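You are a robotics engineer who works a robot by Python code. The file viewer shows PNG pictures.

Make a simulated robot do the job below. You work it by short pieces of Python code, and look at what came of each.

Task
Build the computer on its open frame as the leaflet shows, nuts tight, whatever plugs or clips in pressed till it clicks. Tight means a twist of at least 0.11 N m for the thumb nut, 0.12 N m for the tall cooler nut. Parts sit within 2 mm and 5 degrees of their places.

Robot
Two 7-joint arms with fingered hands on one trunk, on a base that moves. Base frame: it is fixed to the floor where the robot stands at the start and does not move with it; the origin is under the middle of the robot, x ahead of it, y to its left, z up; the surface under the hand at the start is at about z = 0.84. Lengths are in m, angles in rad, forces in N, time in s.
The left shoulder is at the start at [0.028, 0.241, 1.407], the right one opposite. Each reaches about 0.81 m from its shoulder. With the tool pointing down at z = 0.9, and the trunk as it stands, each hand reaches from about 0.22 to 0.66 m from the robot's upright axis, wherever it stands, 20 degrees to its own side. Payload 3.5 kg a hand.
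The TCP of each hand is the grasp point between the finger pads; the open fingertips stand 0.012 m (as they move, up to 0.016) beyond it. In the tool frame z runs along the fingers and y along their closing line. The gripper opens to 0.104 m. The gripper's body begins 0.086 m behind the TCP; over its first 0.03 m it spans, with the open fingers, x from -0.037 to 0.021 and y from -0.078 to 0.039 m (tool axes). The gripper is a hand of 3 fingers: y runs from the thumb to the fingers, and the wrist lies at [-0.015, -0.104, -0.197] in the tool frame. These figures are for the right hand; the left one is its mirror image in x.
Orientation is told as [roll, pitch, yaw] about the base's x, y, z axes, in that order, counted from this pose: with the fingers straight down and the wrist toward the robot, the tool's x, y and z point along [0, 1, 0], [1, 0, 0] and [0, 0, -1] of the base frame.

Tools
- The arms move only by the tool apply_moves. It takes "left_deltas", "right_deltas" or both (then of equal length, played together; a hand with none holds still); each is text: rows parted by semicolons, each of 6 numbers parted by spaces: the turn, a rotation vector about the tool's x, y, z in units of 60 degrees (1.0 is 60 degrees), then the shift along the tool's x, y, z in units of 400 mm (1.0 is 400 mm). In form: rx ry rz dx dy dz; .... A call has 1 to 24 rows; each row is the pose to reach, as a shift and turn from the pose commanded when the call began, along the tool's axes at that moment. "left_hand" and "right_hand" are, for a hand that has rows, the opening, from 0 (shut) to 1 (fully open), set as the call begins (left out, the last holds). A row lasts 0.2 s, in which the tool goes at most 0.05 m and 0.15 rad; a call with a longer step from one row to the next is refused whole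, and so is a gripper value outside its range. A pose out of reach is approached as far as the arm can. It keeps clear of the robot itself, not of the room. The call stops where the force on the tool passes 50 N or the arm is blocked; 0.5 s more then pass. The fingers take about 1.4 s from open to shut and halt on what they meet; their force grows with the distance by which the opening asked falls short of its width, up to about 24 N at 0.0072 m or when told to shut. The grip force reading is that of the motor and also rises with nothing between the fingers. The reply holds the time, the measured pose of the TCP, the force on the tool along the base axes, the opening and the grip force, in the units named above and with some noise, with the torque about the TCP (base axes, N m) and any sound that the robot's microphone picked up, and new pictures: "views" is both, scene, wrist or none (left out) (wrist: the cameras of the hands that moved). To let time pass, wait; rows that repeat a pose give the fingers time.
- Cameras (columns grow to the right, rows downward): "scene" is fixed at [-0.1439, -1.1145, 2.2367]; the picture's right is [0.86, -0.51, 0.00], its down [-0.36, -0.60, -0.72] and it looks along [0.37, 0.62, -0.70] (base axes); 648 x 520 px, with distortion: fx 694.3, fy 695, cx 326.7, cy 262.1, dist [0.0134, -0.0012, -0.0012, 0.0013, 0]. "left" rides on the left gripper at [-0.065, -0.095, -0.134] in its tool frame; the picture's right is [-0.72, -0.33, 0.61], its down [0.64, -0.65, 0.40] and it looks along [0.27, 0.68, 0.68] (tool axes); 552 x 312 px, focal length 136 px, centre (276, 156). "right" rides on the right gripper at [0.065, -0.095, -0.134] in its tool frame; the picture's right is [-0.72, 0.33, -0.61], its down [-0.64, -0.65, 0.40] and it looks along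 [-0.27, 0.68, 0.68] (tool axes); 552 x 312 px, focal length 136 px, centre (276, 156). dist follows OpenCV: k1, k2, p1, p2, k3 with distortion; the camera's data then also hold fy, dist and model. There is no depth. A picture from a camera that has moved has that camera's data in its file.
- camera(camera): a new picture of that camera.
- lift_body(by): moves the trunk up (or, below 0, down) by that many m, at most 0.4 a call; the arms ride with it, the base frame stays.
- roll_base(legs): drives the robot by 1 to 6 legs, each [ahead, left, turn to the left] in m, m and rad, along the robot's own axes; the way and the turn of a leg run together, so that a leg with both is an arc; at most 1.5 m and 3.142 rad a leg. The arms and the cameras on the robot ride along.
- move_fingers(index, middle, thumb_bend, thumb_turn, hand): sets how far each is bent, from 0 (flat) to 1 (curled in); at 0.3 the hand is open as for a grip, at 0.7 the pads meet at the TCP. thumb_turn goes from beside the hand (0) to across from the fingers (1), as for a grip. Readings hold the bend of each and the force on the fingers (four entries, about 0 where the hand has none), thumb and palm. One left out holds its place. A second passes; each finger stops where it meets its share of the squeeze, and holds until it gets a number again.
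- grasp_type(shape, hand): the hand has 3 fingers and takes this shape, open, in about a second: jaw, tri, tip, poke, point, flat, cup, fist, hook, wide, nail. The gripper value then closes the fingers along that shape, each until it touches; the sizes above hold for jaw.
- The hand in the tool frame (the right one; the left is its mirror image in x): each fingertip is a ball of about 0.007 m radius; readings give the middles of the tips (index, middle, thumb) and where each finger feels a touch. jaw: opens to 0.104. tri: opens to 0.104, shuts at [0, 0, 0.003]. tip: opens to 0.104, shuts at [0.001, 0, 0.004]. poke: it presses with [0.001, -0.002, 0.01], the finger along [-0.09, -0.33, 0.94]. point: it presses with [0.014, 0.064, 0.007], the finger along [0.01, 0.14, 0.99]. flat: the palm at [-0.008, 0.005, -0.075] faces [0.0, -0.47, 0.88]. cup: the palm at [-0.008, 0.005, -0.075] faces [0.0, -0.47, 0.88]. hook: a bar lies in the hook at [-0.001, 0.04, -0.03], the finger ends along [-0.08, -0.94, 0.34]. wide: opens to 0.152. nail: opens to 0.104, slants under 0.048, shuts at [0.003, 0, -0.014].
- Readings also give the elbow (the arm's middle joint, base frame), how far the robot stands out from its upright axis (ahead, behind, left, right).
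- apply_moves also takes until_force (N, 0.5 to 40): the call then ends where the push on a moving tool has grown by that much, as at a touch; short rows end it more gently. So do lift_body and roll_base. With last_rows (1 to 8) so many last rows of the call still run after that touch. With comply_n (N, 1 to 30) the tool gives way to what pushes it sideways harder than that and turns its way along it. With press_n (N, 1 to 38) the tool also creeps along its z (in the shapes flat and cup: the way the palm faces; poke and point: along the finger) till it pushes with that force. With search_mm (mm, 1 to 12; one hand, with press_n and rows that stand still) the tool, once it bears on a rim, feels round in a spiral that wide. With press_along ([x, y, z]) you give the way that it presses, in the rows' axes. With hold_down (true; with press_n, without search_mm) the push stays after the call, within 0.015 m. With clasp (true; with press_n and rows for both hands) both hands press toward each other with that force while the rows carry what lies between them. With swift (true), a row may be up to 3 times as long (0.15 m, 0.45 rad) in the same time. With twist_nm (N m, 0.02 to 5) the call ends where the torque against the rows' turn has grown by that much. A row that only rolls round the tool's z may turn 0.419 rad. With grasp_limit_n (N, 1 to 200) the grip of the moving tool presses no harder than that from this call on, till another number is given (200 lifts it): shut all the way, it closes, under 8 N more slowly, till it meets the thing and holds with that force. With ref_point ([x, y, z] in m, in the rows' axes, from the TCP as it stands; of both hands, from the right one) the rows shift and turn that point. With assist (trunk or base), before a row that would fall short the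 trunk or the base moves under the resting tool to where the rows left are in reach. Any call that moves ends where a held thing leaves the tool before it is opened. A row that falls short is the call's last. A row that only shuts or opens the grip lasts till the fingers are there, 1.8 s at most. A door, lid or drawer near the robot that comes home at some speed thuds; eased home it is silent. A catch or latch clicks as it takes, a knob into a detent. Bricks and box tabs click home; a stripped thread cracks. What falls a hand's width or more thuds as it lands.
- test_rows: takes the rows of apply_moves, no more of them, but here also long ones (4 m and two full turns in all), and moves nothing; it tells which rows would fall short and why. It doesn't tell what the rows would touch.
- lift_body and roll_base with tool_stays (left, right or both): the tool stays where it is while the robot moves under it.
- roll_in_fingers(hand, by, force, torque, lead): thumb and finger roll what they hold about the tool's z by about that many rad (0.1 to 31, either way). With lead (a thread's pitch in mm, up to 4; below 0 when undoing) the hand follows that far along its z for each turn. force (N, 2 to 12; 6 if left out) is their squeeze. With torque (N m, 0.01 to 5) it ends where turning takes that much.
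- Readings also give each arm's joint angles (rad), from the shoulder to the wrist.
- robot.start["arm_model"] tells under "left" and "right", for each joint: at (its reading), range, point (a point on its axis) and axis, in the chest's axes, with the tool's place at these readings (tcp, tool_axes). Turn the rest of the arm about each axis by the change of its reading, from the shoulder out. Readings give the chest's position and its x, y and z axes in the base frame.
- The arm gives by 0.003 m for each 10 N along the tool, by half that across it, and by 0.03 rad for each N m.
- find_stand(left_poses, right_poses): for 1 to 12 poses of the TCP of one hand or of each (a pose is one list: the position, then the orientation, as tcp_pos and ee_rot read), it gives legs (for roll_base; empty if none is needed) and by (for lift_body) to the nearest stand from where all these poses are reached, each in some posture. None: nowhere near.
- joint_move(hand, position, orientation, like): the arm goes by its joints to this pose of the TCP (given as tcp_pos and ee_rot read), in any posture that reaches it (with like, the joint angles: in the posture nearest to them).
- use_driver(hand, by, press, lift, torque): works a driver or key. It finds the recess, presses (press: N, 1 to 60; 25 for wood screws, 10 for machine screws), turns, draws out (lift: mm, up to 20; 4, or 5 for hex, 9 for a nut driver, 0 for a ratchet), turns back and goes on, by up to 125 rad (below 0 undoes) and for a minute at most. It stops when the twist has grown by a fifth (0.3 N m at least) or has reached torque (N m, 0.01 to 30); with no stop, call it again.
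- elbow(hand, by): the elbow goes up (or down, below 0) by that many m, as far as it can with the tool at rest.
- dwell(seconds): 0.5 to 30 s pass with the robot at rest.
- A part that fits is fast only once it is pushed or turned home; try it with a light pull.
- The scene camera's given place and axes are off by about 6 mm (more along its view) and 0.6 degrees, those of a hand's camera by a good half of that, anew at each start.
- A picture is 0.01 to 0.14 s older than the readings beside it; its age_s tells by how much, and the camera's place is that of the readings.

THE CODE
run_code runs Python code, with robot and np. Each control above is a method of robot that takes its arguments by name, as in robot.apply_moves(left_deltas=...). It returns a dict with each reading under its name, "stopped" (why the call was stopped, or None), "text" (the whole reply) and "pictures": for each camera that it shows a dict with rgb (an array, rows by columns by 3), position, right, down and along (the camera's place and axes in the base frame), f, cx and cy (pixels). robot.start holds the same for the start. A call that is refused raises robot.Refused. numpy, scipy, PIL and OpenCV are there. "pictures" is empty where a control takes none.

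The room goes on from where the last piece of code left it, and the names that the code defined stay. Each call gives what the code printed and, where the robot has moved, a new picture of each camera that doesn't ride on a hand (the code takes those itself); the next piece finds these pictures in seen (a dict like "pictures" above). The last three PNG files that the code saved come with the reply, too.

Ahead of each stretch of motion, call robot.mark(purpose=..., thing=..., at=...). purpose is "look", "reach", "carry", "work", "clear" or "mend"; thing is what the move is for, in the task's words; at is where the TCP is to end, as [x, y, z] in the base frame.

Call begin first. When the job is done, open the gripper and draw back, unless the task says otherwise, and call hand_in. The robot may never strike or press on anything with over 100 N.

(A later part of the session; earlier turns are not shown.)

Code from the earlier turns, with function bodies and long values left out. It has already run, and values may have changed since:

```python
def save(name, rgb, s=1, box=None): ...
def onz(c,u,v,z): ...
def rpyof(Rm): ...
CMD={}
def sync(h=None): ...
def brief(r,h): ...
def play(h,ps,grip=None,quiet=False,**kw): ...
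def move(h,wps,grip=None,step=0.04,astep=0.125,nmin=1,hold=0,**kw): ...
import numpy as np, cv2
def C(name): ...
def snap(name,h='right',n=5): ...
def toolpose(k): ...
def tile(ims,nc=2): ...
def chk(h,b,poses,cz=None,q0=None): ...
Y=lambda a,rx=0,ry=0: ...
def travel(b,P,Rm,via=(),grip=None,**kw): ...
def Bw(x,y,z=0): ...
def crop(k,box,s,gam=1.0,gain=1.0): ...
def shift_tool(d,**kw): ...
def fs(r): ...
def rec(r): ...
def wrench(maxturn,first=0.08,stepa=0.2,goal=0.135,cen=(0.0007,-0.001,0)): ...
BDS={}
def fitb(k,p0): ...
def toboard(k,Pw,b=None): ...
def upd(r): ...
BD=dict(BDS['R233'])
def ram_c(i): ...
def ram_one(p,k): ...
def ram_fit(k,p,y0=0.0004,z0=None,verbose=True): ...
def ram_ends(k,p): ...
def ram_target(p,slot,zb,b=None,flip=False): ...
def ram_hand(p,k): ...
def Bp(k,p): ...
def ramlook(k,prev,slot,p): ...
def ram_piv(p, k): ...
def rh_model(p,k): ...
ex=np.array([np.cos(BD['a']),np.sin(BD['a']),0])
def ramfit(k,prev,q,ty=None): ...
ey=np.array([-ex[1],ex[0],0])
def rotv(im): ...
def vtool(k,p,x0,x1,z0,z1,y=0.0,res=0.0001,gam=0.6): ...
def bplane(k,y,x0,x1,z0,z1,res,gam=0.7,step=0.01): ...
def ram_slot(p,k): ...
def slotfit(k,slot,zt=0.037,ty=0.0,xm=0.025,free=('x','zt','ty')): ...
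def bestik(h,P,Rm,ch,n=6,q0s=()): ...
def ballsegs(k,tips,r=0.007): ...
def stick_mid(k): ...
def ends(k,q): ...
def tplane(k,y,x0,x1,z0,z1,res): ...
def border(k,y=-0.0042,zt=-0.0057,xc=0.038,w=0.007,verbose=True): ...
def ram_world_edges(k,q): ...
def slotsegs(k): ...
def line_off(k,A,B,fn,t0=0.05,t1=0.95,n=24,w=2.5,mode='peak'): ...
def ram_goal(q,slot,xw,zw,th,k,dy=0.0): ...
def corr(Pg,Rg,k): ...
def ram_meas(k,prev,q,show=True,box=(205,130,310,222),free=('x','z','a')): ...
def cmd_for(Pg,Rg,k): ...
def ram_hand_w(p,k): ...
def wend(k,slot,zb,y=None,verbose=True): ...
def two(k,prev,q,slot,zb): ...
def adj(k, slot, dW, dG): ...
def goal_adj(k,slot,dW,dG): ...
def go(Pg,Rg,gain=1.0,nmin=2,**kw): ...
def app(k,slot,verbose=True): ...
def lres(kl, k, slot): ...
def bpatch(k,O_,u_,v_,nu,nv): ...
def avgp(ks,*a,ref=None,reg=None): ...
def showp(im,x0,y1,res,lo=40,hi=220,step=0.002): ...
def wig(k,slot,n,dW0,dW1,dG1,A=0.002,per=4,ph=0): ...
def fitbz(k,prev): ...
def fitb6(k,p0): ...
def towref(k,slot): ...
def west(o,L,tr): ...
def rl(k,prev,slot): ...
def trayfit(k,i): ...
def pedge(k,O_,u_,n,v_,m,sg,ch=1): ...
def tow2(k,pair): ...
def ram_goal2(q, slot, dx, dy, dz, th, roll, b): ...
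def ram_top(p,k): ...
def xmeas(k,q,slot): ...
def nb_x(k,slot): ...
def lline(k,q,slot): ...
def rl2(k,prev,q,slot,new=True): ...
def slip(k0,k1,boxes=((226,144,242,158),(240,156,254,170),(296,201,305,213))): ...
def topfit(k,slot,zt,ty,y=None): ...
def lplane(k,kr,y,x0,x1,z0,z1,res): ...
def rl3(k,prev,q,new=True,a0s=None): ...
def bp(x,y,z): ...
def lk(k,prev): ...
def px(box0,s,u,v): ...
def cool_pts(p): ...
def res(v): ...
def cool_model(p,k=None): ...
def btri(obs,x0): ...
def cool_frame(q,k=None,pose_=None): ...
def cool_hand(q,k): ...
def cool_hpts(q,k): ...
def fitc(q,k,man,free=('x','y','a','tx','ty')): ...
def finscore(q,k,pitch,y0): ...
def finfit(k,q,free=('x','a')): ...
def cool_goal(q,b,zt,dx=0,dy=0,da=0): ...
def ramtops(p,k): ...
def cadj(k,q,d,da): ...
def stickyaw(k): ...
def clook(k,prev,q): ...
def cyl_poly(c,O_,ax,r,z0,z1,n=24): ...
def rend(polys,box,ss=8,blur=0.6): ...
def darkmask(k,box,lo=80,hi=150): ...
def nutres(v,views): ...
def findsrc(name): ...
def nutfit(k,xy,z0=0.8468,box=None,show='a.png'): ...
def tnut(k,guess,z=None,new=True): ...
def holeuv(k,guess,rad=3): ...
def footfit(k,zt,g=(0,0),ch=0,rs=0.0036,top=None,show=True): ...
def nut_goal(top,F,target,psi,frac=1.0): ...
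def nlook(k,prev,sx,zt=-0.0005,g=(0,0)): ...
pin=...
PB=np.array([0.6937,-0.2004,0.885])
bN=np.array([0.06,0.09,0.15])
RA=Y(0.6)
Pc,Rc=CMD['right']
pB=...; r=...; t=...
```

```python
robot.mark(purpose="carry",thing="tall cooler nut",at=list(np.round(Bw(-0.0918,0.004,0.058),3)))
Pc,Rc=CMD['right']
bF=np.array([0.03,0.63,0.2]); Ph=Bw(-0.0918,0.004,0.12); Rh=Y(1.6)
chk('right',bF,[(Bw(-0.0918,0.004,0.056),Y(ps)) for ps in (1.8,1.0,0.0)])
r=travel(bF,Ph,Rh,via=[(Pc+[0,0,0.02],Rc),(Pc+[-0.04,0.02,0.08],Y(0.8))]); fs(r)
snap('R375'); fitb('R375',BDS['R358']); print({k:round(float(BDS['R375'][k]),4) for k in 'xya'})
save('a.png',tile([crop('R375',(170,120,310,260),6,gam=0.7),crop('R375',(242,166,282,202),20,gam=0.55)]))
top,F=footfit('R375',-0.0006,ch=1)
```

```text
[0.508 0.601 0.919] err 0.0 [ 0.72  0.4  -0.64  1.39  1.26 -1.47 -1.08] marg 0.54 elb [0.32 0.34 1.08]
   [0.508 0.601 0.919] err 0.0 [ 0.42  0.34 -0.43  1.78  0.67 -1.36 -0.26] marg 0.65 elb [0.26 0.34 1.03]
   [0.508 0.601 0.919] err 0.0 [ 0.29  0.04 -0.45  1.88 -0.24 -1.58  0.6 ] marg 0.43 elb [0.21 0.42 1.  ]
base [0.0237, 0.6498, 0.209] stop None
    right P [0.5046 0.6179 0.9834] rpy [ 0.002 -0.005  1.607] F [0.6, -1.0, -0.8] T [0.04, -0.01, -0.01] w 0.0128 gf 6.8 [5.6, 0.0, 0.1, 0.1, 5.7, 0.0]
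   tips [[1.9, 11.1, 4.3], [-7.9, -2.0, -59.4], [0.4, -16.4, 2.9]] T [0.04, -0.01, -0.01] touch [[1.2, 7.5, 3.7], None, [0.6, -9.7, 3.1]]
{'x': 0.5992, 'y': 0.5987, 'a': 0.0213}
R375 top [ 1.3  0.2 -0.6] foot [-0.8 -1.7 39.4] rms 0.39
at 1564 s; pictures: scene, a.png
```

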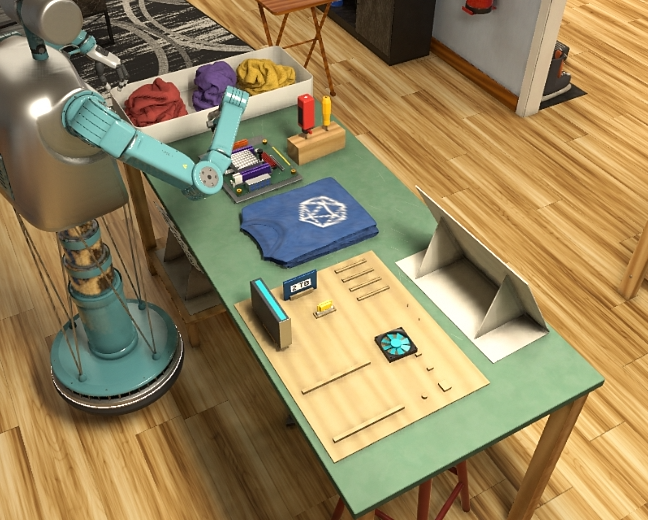

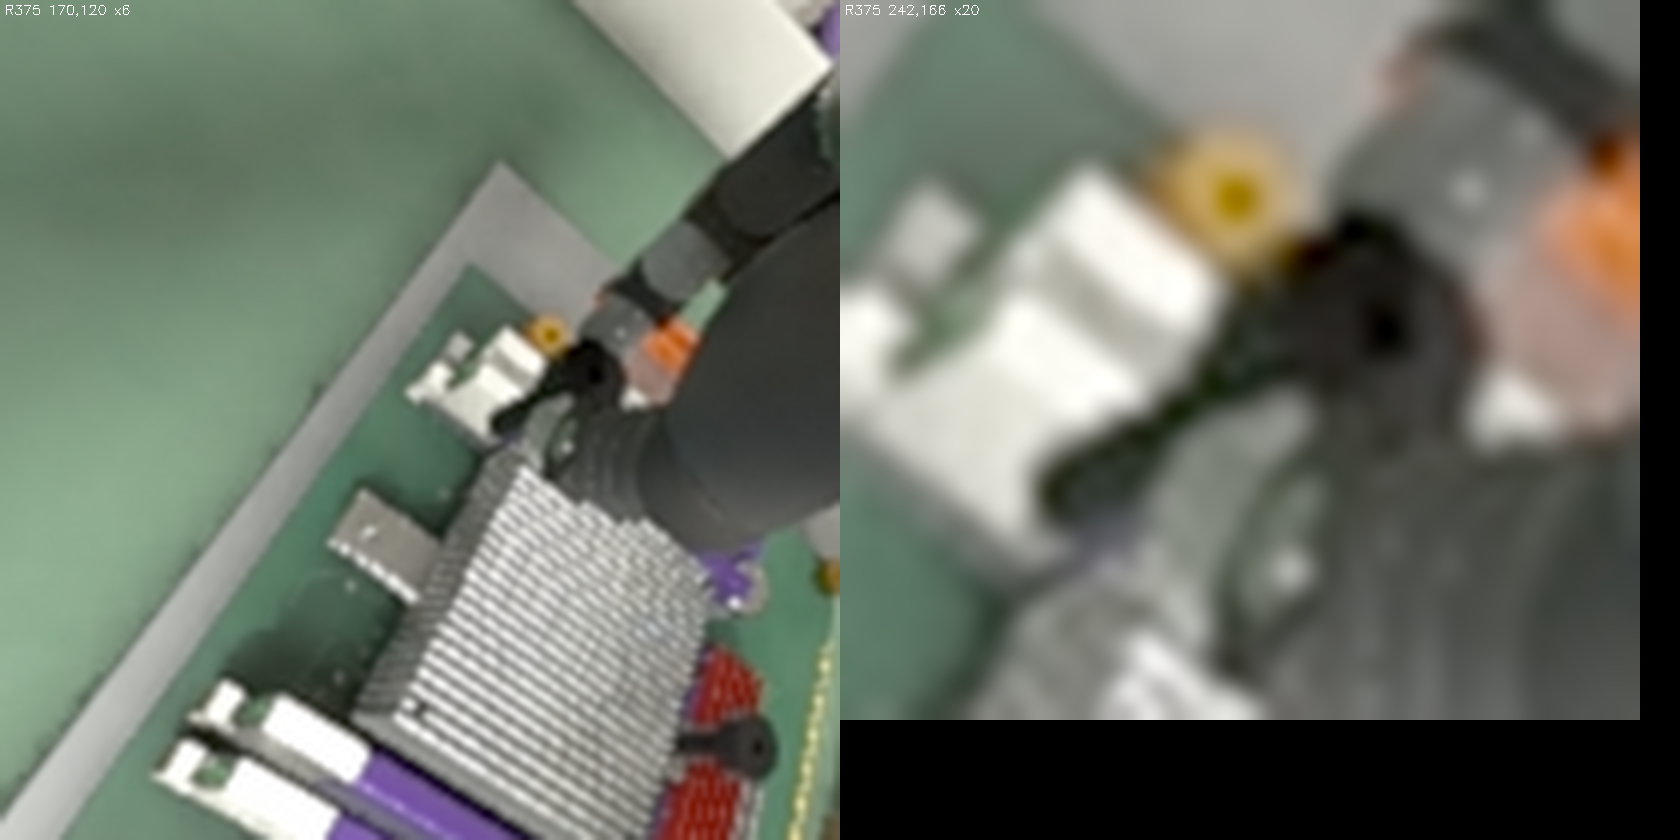

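```python
Pg,Rg=nut_goal(np.array([0.0012,0.0001,-0.0006]),np.array([0.0007,-0.0003,0.0394]),Bp('R375',(-0.0918,0.004,0.029)),1.6); print(Pg,rpyof(Rg))
r=move('right',[(Pg+[0,0,0.02],Rg)],step=0.025,quiet=True)
r=move('right',[(Pg,Rg)],step=0.01,until_force=3,hold=1)
top,F,Fb=nlook('R376','R375',-0.0918,zt=-0.0006)
```

```text
[0.5085 0.6007 0.9316] [ 0.0125 -0.01    1.5999]
t 1565.6 stop: None | P [0.5059 0.6028 0.9306] rpy [ 0.009 -0.006  1.597] F [0.2, 0.0, -0.7] T [0.01, 0.0, -0.01] w 0.0128 gf 6.9 [5.6, 0.0, 0.1, 0.0, 5.6, 0.1]
    right_touch : [[0.0007, 0.0072, 0.0037], None, [0.0002, -0.0109, 0.0031]]
    right joints allow a turn about the tool's z of : [2.443, -2.443]
R376 top [ 1.5  0.2 -0.6] foot [-0.   0.4 39.4] rms 0.5
board {'x': 0.5993, 'y': 0.5991, 'a': 0.0195} foot [-92.9   5.5  28.3] top [-93.7   5.7  68.4] tcp [-92.2   5.6  67.7]
at 1566 s; pictures: scene, a.png
```

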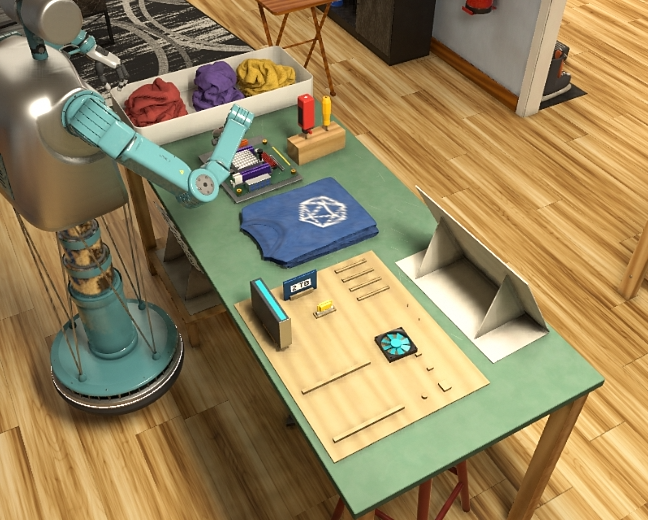

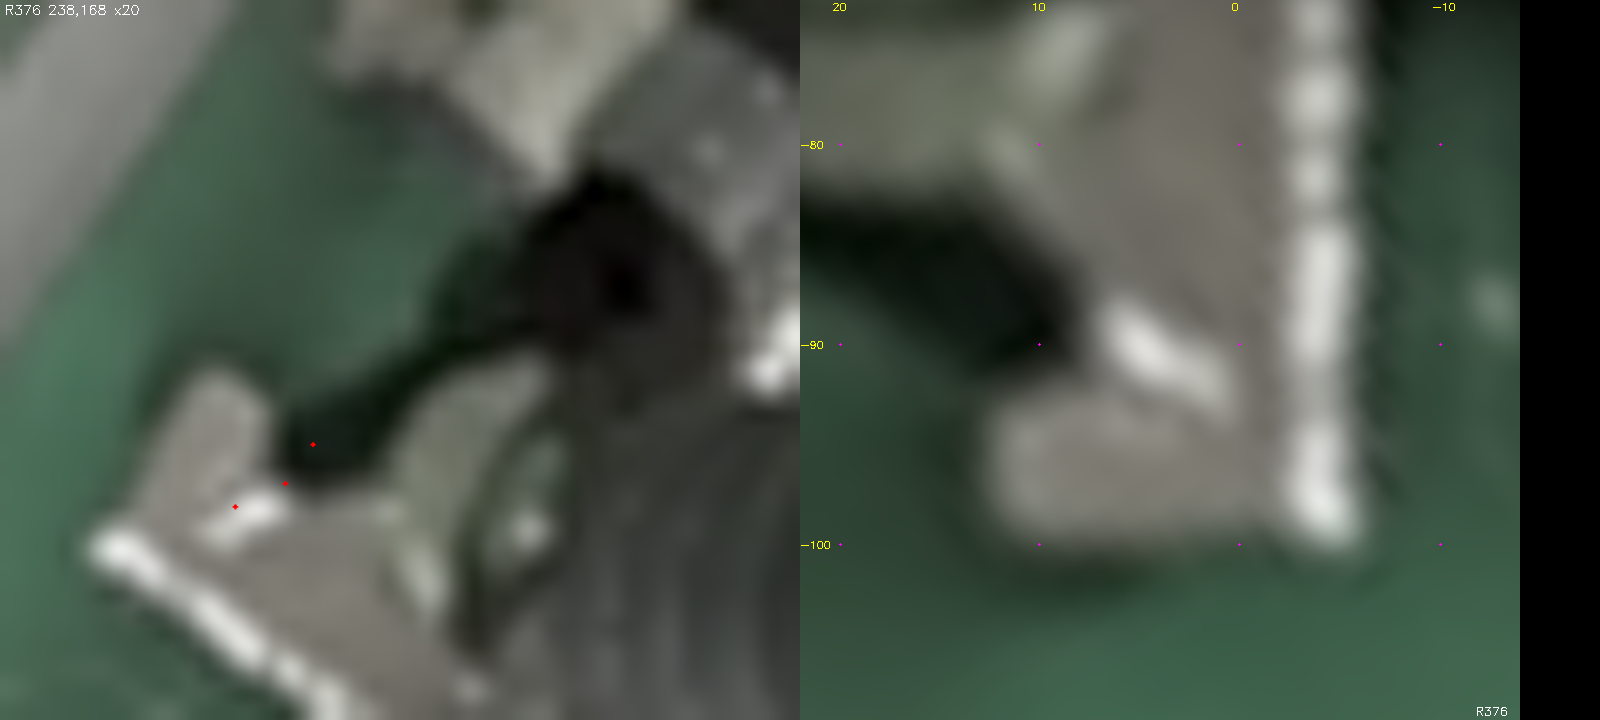

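```python
Pc,Rc=CMD['right']; Pq=Pc-ey*0.0011+ex*0.0008
r=play('right',[(Pq+[0,0,-0.001],Rc),(Pq+[0,0,-0.0025],Rc),(Pq+[0,0,-0.0025],Rc)],quiet=True)
top,F,Fb=nlook('R377','R376',-0.0918,zt=-0.0006); P,Ra=toolpose('R377'); print('rigid foot',(toboard('R377',P+Ra@np.array([0.0006,-0.0003,0.0394]))*1e3).round(1))
```

```text
R377 top [ 1.4 -0.1 -0.6] foot [-0.6  1.  39.4] rms 0.46
board {'x': 0.5987, 'y': 0.5992, 'a': 0.0195} foot [-91.1   5.4  26.5] top [-92.4   4.9  66.5] tcp [-91.1   4.9  65.9]
rigid foot [-92.    4.9  26.5]
at 1567 s; pictures: scene, a.png
```

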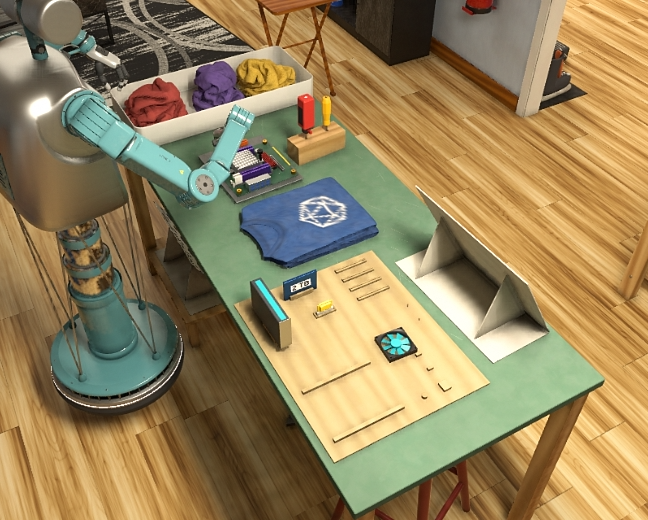

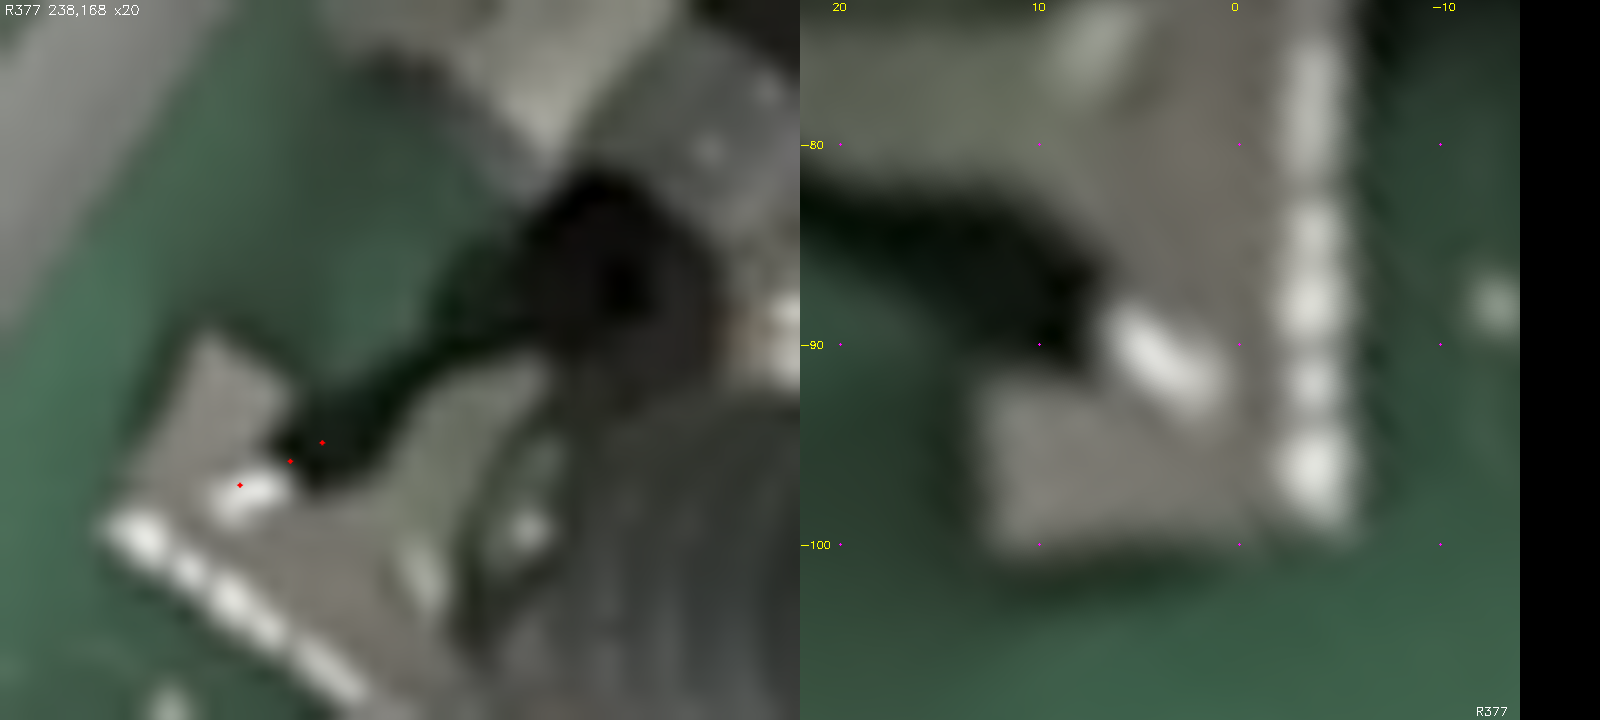

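```python
Pc,Rc=CMD['right']; Pq=Pc-ey*0.0002
r=play('right',[(Pq+[0,0,-z_],Rc) for z_ in (0.001,0.002,0.003,0.0045,0.006,0.0075,0.009,0.0105)],until_force=2.6); fs(r)
top,F,Fb=nlook('R378','R377',-0.0918,zt=-0.0006)
```

```text
t 1568.4 stop: stopped in row 7 (right hand): the force on the tool changed by as much as was asked; the commanded pose now lies on the row's line, as far along as the tool got | P [0.5094 0.6014 0.9248] rpy [ 0.009 -0.008  1.597] F [-0.3, -0.3, 0.8] T [0.04, 0.02, 0.01] w 0.0129 gf 7.3 [5.9, 0.0, 0.0, 0.1, 6.0, 0.0]
    right_touch : [[0.001, 0.0074, 0.0041], None, [0.0001, -0.0104, 0.0027]]
    right joints allow a turn about the tool's z of : [2.443, -2.443]
    stopped in row 7 (right hand) : the force on the tool changed by as much as was asked; the commanded pose now lies on the row's line, as far along as the tool got
   tips [[1.9, 11.1, 4.3], [-7.9, -2.0, -59.4], [0.4, -16.4, 2.9]] T [0.04, 0.02, 0.01] touch [[1.0, 7.4, 4.1], None, [0.1, -10.4, 2.7]]
R378 top [ 1.2  0.4 -0.6] foot [-0.8  0.7 39.4] rms 0.41
board {'x': 0.5996, 'y': 0.5998, 'a': 0.0195} foot [-89.9   3.7  22.3] top [-91.3   3.8  62.3] tcp [-90.    3.5  61.7]
at 1568 s; pictures: scene, a.png
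```

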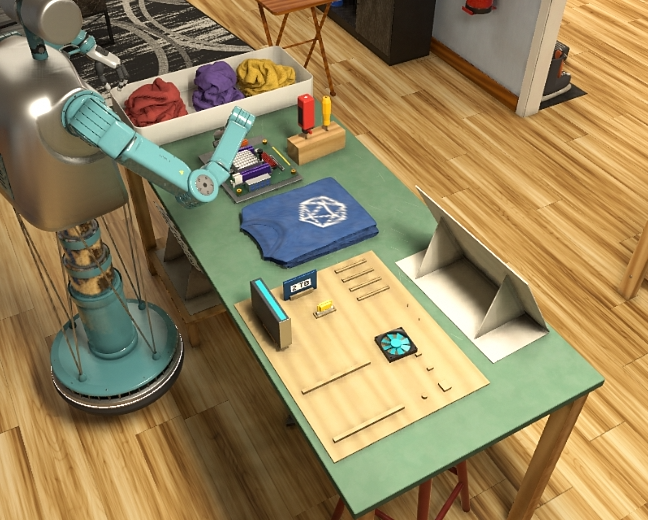

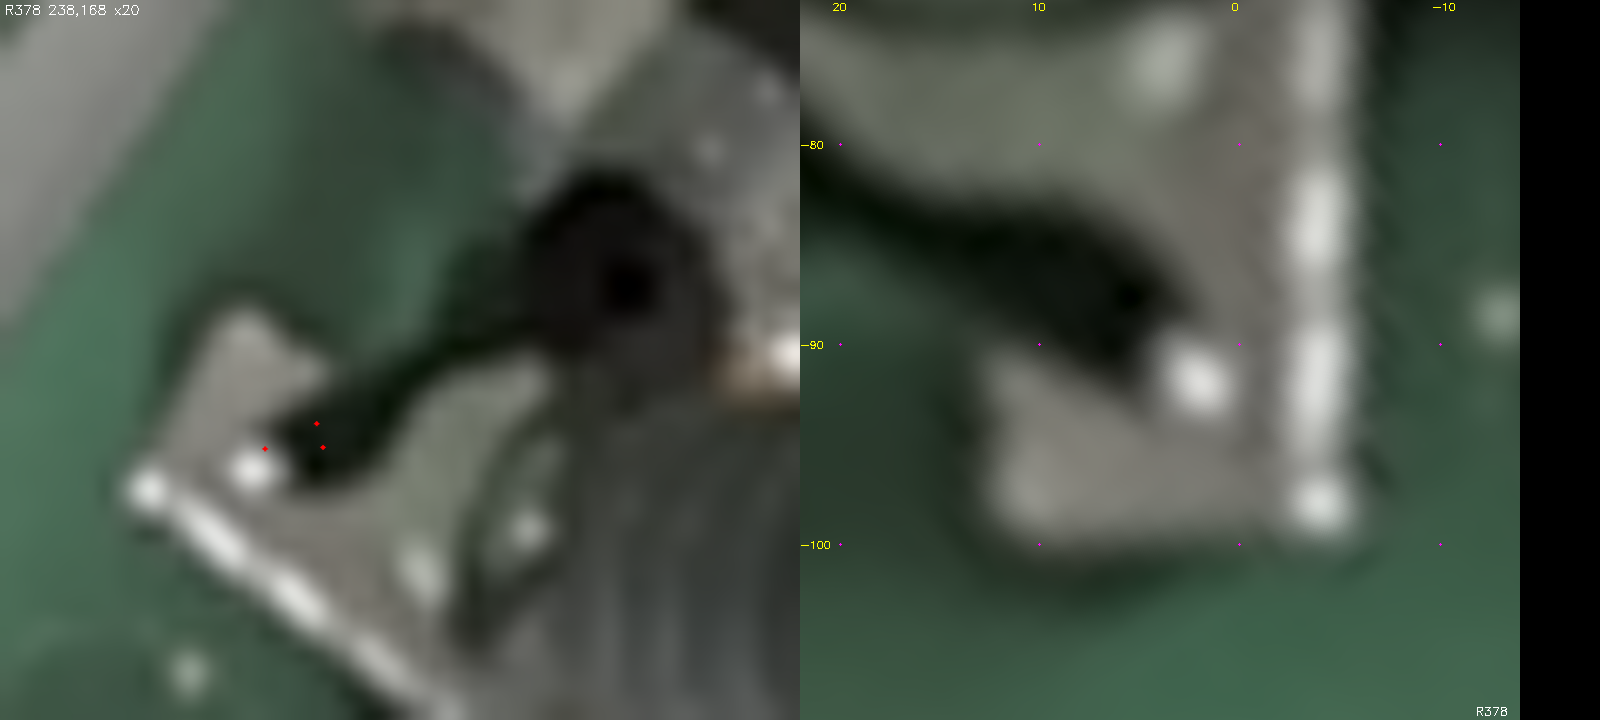

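```python
Pc,Rc=CMD['right']; Pq=Pc+ey*0.0008-ex*0.0012
r=play('right',[((Pc+Pq)/2+[0,0,0.0012],Rc),(Pq+[0,0,0.0012],Rc),(Pq+[0,0,0.0003],Rc),(Pq+[0,0,0.0003],Rc)],quiet=False)
top,F,Fb=nlook('R379','R378',-0.0918,zt=-0.0006); P,Ra=toolpose('R379'); print('rigid foot',(toboard('R379',P+Ra@np.array([0.0004,-0.0003,0.0394]))*1e3).round(1))
```

```text
t 1569.5 stop: None | P [0.5085 0.6016 0.9257] rpy [ 0.009 -0.006  1.597] F [0.1, -0.4, 0.0] T [0.01, 0.0, 0.0] w 0.0128 gf 7.2 [5.8, 0.0, 0.1, 0.1, 5.8, 0.0]
    right_touch : [[0.0013, 0.0064, 0.0039], None, [0.0, -0.0097, 0.0022]]
    right joints allow a turn about the tool's z of : [2.443, -2.443]
R379 top [ 1.1 -0.2 -0.6] foot [-0.5  0.3 39.4] rms 0.43
board {'x': 0.5991, 'y': 0.5995, 'a': 0.0195} foot [-91.2   3.9  22.9] top [-92.1   3.8  62.9] tcp [-91.    4.1  62.3]
rigid foot [-91.7   4.   22.9]
at 1569 s; pictures: scene, a.png
```

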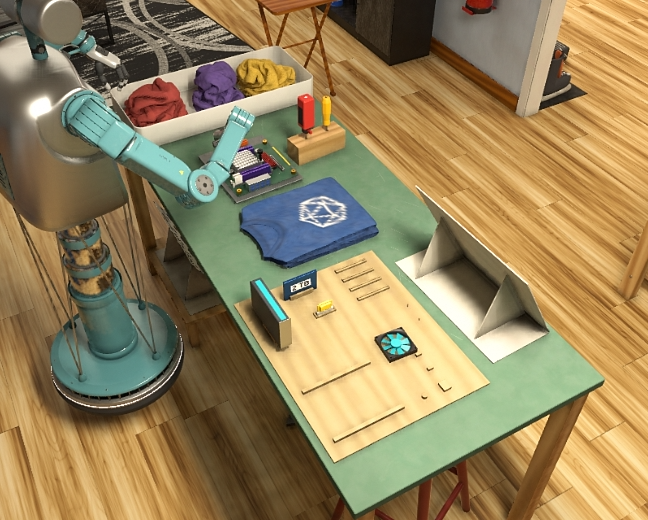

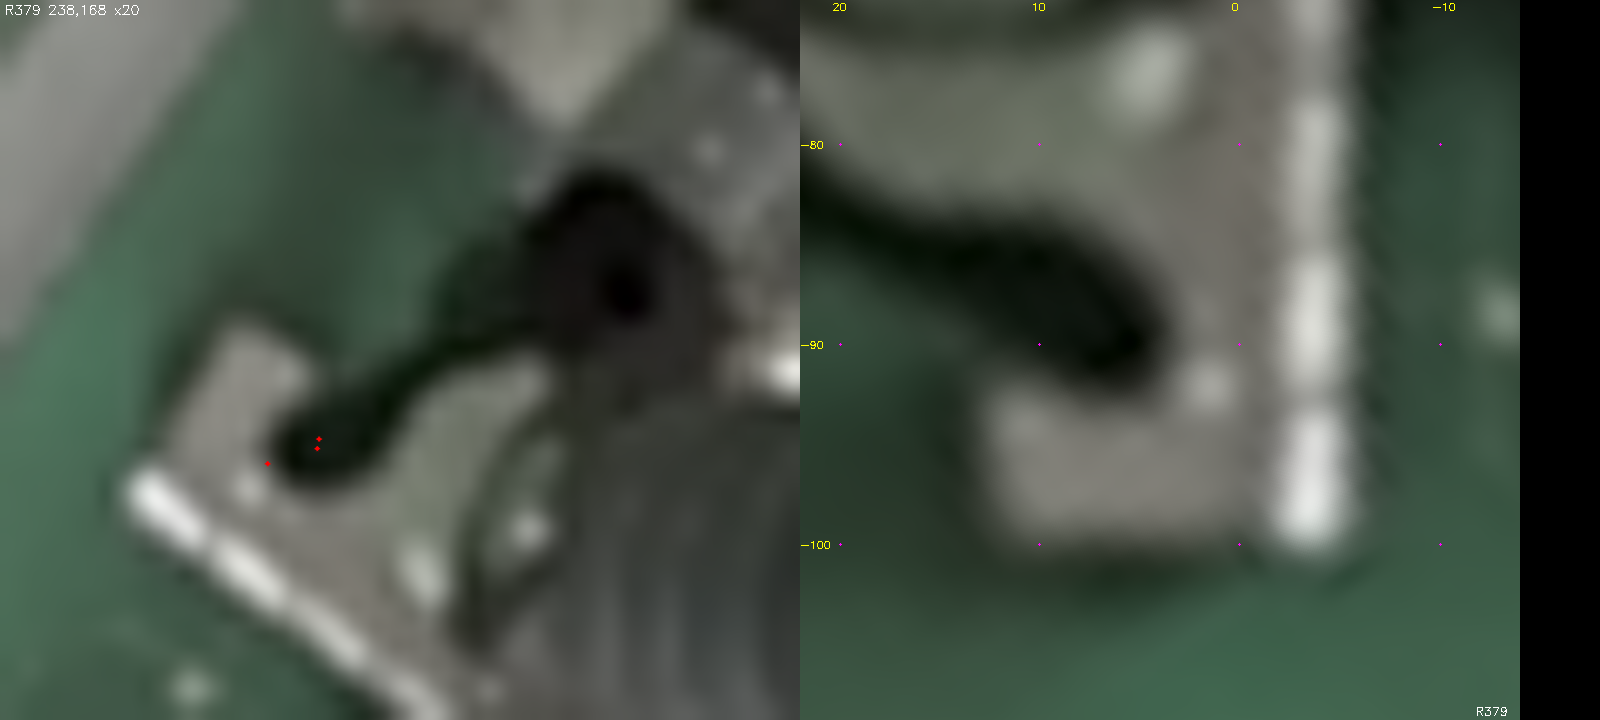

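```python
Pc,Rc=CMD['right']; Pq=Pc+ey*0.0005-ex*0.0007
r=play('right',[(Pq+[0,0,-z_],Rc) for z_ in (0.0003,0.0012,0.0025,0.004,0.0055,0.007,0.008)],until_force=2.6); fs(r)
top,F,Fb=nlook('R380','R379',-0.0918,zt=-0.0006)
```

```text
t 1571.2 stop: stopped in row 6 (right hand): the force on the tool changed by as much as was asked; the commanded pose now lies on the row's line, as far along as the tool got | P [0.5077 0.6034 0.9208] rpy [ 0.007 -0.008  1.597] F [2.7, 2.7, -1.5] T [0.01, 0.0, 0.03] w 0.0129 gf 6.5 [7.1, 0.1, 0.0, 0.0, 4.5, 0.0]
    right_touch : [[0.0007, 0.0079, 0.0037], None, [0.0007, -0.009, 0.0017]]
    right joints allow a turn about the tool's z of : [2.443, -2.443]
    stopped in row 6 (right hand) : the force on the tool changed by as much as was asked; the commanded pose now lies on the row's line, as far along as the tool got
   tips [[1.0, 12.3, 4.0], [-7.9, -2.0, -59.4], [1.2, -15.3, 2.2]] T [0.01, 0.0, 0.03] touch [[0.7, 7.9, 3.7], None, [0.7, -9.0, 1.7]]
R380 top [ 1.2  0.4 -0.6] foot [-1.   0.9 39.4] rms 0.5
board {'x': 0.5994, 'y': 0.5998, 'a': 0.0195} foot [-90.4   5.   17.8] top [-92.    4.9  57.8] tcp [-90.8   4.5  57.2]
at 1571 s; pictures: scene, a.png
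```

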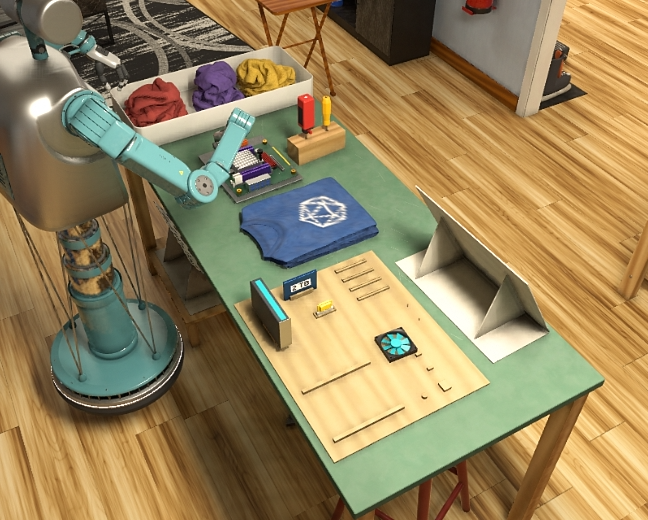

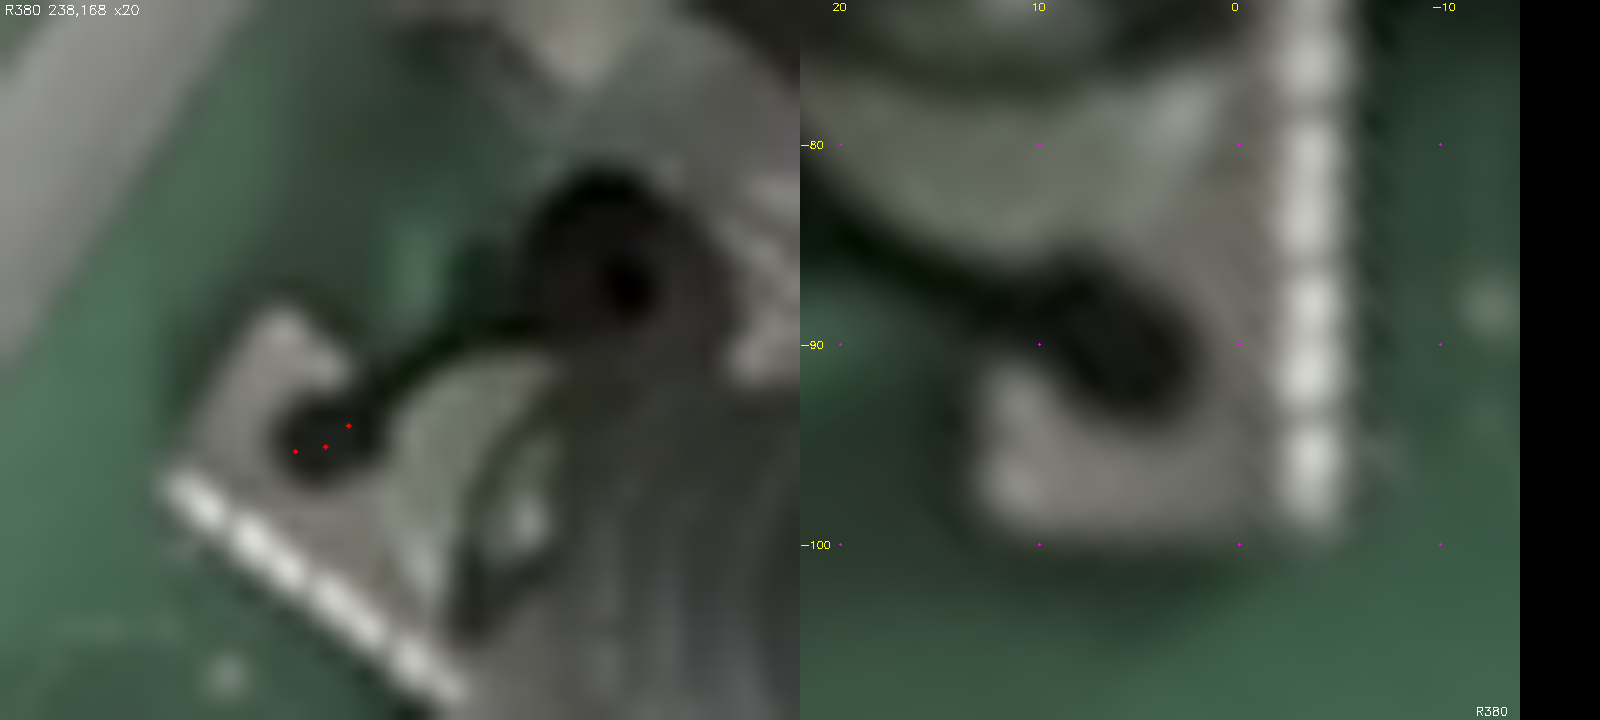

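```python
robot.mark(purpose="work",thing="tall cooler nut",at=list(np.round(Bw(-0.0918,0.004,0.056),3)))
Pc,Rc=CMD['right']
r=play('right',[(Pc+[0.0005,0.0005,-0.0003],Y(1.6))]*2,grip=0.22)
pin=Bp('R380',(-0.0918,0.0045,0.0575)); p_,t=tnut('R381',pin); print(toboard('R380',p_)*1e3); nutfit('R381',p_,z0=p_[2]-0.04)
```

```text
t 1572.1 stop: None | P [0.507  0.6038 0.9193] rpy [0.004 0.002 1.598] F [-0.5, -0.8, 0.0] T [-0.01, 0.02, 0.04] w 0.0182 gf 0.1 [0.0, 0.0, 0.1, 0.0, 0.1, 0.0]
    right joints allow a turn about the tool's z of : [2.443, -2.443]
R381 nut top in tool [-0.1  0.1 -0.9] world [0.5079 0.603  0.9207] TCP [0.5078 0.603  0.9198] err [-0.4 -0.9 -0.7]
[-91.3549   5.0035  57.5   ]
at 1572 s; pictures: scene, a.png
```

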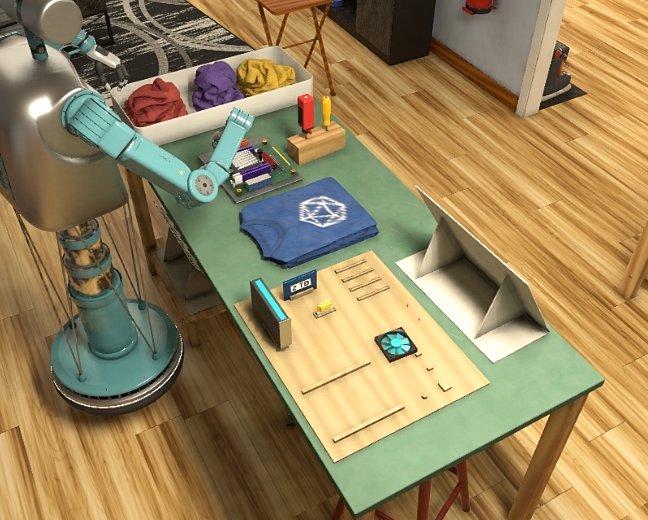

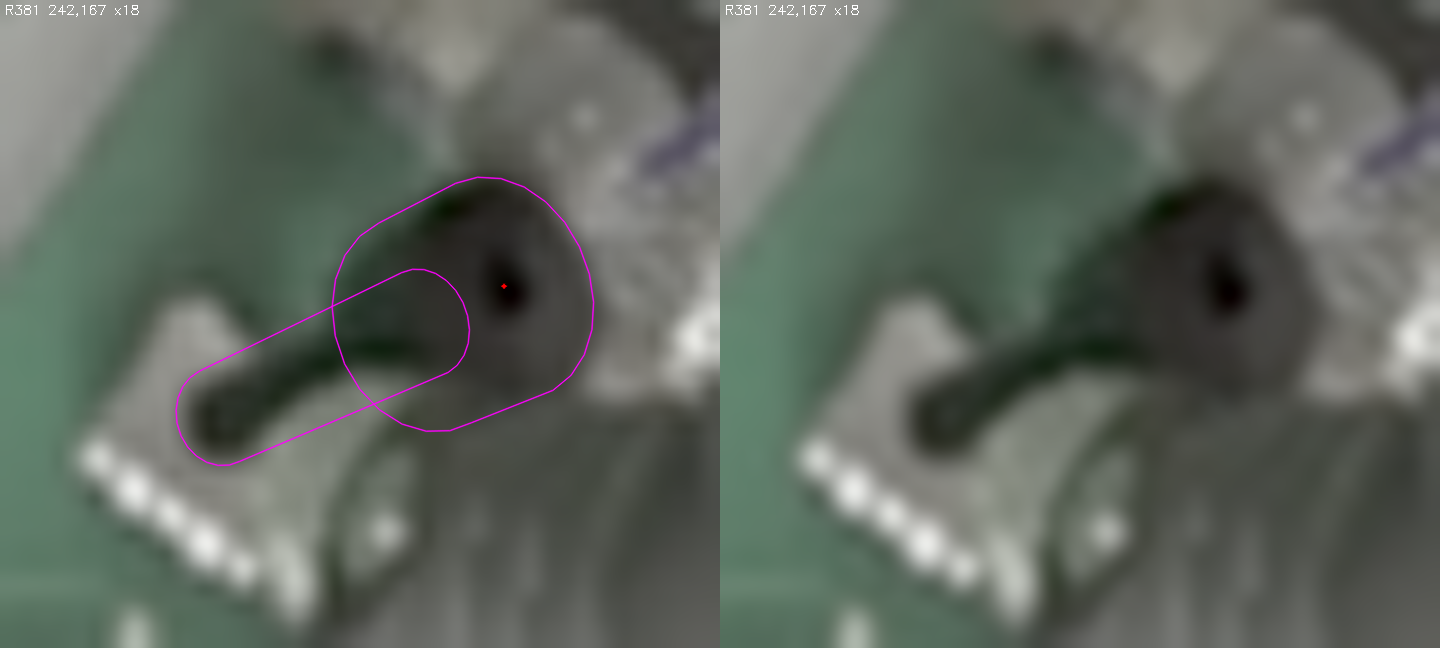

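```python
r=shift_tool([-0.0008,0.0002,0],quiet=True); pin,t=tnut('R382',p_)
if abs(t[0]-0.0007)<0.001:
    r=upd(robot.roll_in_fingers(hand='right',by=28,force=10,lead=0.4,torque=0.04)); brief(r,'right'); sync()
    snap('R383'); k='R383'; u=holeuv(k,pin-[0,0,0.0015],3); print(u)
    for z_ in (0.054,0.055,0.056,0.057,0.058):
        p2_=onz(C(k),*u,BD['z']+z_); print(z_,(toboard('R380',p2_)*1e3).round(1))
    nutfit(k,pin,z0=pin[2]-0.04)
```

```text
R382 nut top in tool [ 0.2  0.1 -0.8] world [0.5079 0.603  0.9207] TCP [0.5081 0.6029 0.9199] err [-0.8 -1.2 -0.6]
t 1634.4 stop: None | P [0.5081 0.6026 0.9197] rpy [0.004 0.002 1.598] F [0.3, -0.4, 0.3] T [0.01, 0.02, 0.01] w 0.0202 gf 0.0 [0.1, 0.0, 0.0, 0.0, 0.0, 0.0]
    left_mean force : [0.04, 0.21, 0.13]
    right_mean force : [-0.15, 0.23, 0.03]
    fingers rolled : 22.777
    strokes : 30
[267.8247 182.7017]
0.054 [-90.9   5.5  54. ]
0.055 [-91.4   4.8  55. ]
0.056 [-91.8   4.2  56. ]
0.057 [-92.2   3.5  57. ]
0.058 [-92.7   2.8  58. ]
at 1634 s; pictures: scene, a.png
```

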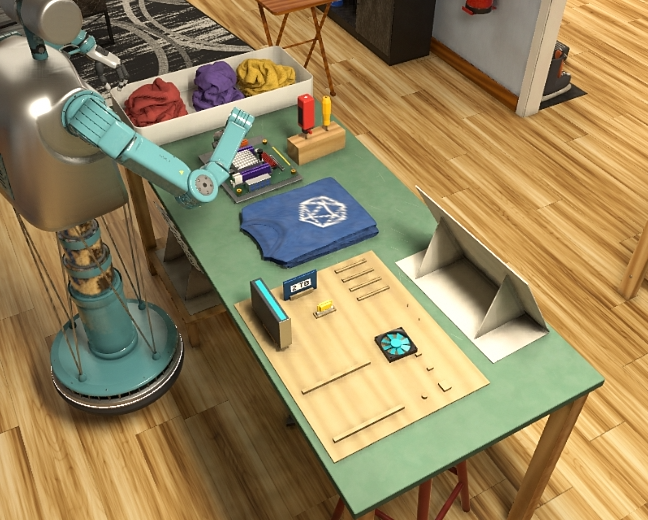

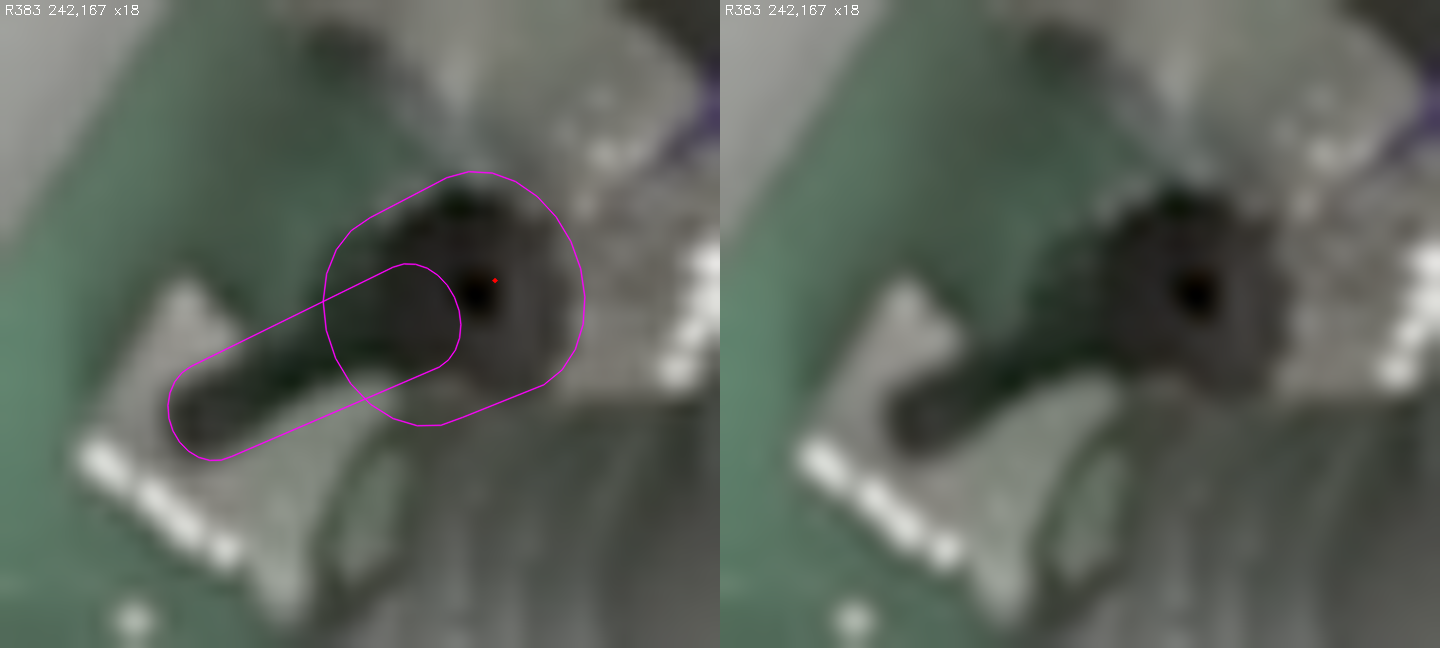

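```python
pin=Bp('R380',(-0.0914,0.0048,0.0551))
r=shift_tool([-0.0003,0.0,0.0016],quiet=True); p_,t=tnut('R384',pin)
r=upd(robot.roll_in_fingers(hand='right',by=12,force=10,lead=0.4,torque=0.04)); brief(r,'right'); sync()
p_,t=tnut('R385',pin); print(toboard('R380',p_)*1e3); nutfit('R385',p_,z0=p_[2]-0.04)
```

```text
R384 nut top in tool [ 1.3 -0.1 -1. ] world [0.5077 0.6015 0.9183] TCP [0.509  0.6017 0.9173] err [ 0.6 -1.  -0.8]
t 1640.3 stop: the twist at the wrist rose to the torque asked for | P [0.5088 0.6022 0.9172] rpy [0.004 0.002 1.598] F [-0.3, -0.1, -0.2] T [0.02, -0.02, -0.02] w 0.0219 gf 0.1 [0.1, 0.0, 0.1, 0.0, 0.0, 0.1]
    left_mean force : [-0.01, 0.03, 0.01]
    right_mean force : [0.23, 0.17, -0.01]
    fingers rolled : 0.663
    strokes : 1
R385 nut top in tool [ 1.   0.2 -0.1] world [0.5086 0.6028 0.9183] TCP [0.5097 0.6026 0.9182] err [0.9 0.4 1. ]
[-90.6562   4.7165  55.1   ]
at 1640 s; pictures: scene, a.png
```

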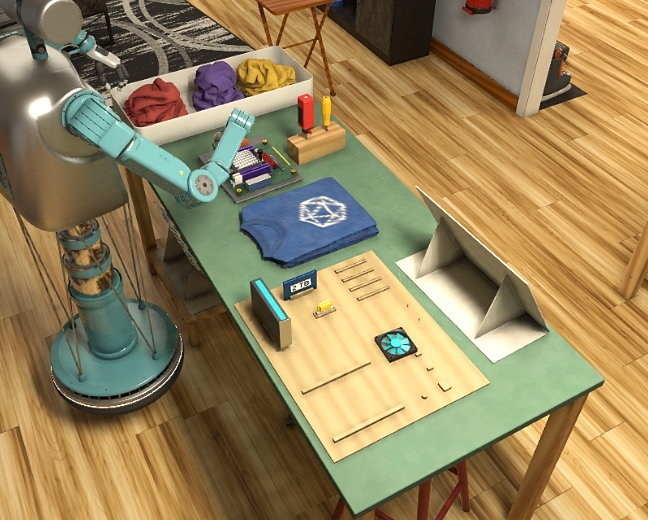

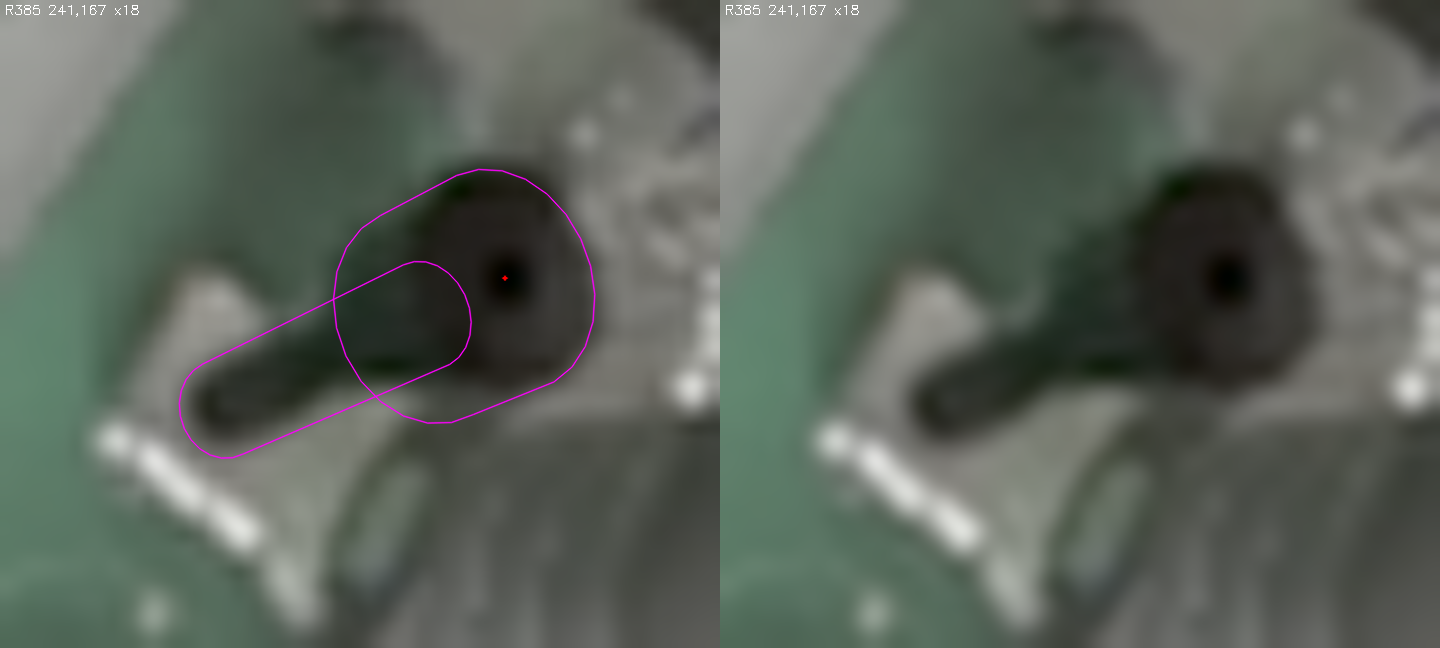

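```python
pin=p_
Pc,Rc=CMD['right']
r=move('right',[(Pc+Rc@np.array([0.0002,0.0003,0.0003]),Y(1.49))],astep=0.035,quiet=True)
p_,t=tnut('R386',pin)
if abs(t[0]-0.0008)>0.0006 or t[2]>0.0008:
    Pc,Rc=CMD['right']; r=move('right',[(Pc+Rc@np.array([0.6*(t[0]-0.0008),0.6*(t[1]+0.0001),0.8*(t[2]+0.001)]),Y(1.44))],astep=0.025,quiet=True); p_,t=tnut('R387',pin)
if abs(t[0]-0.0008)<=0.0007: pin=p_; print(wrench(1.6,goal=0.15))
```

```text
R386 nut top in tool [ 0.4  0.2 -0.7] world [0.5076 0.6033 0.9183] TCP [0.5079 0.6031 0.9176] err [-0.7  0.6  0.7]
yaw 1.492 gap 28.5 N 6.8 6.3 Fx 0.3 Fy 0.0 Fz -0.1 T 0.03 | tipx 0.1 0.0 tipz 3.4 2.6| touch-tip i (-0.1 -4.5 0.3) t (-0.1 6.2 0.5) tgap 17.8| nut -0.2 -0.2 -2.1 
check
at 1644 s; pictures: scene
```

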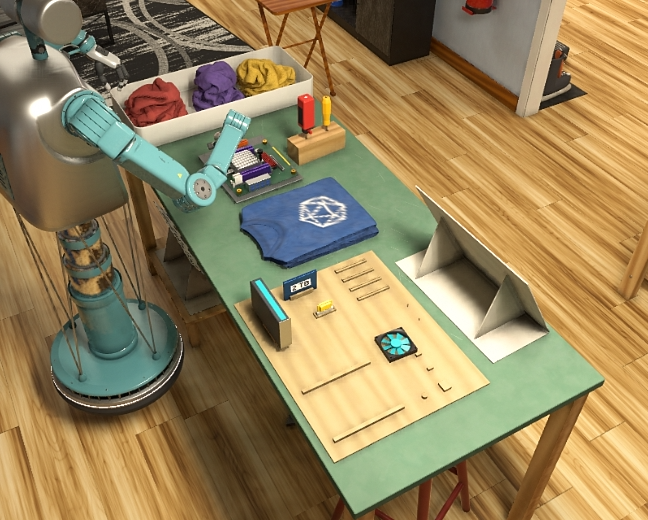

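```python
r=play('right',[CMD['right']]*4,grip=0.035,quiet=True,grasp_limit_n=14); F,n,tp=rec(r); print(r['right_finger_force'],r['right_gripper_width'])
```

```text
yaw 1.492 gap 28.4 N 6.1 6.1 Fx 0.3 Fy 0.3 Fz -0.0 T -0.01 | tipx 0.9 0.0 tipz 4.0 2.6| touch-tip i (-0.8 -4.2 0.0) t (-0.2 6.2 0.7) tgap 18.0| nut -0.1 -0.2 -2.4 
6.2 0.0141
at 1645 s; pictures: scene
```

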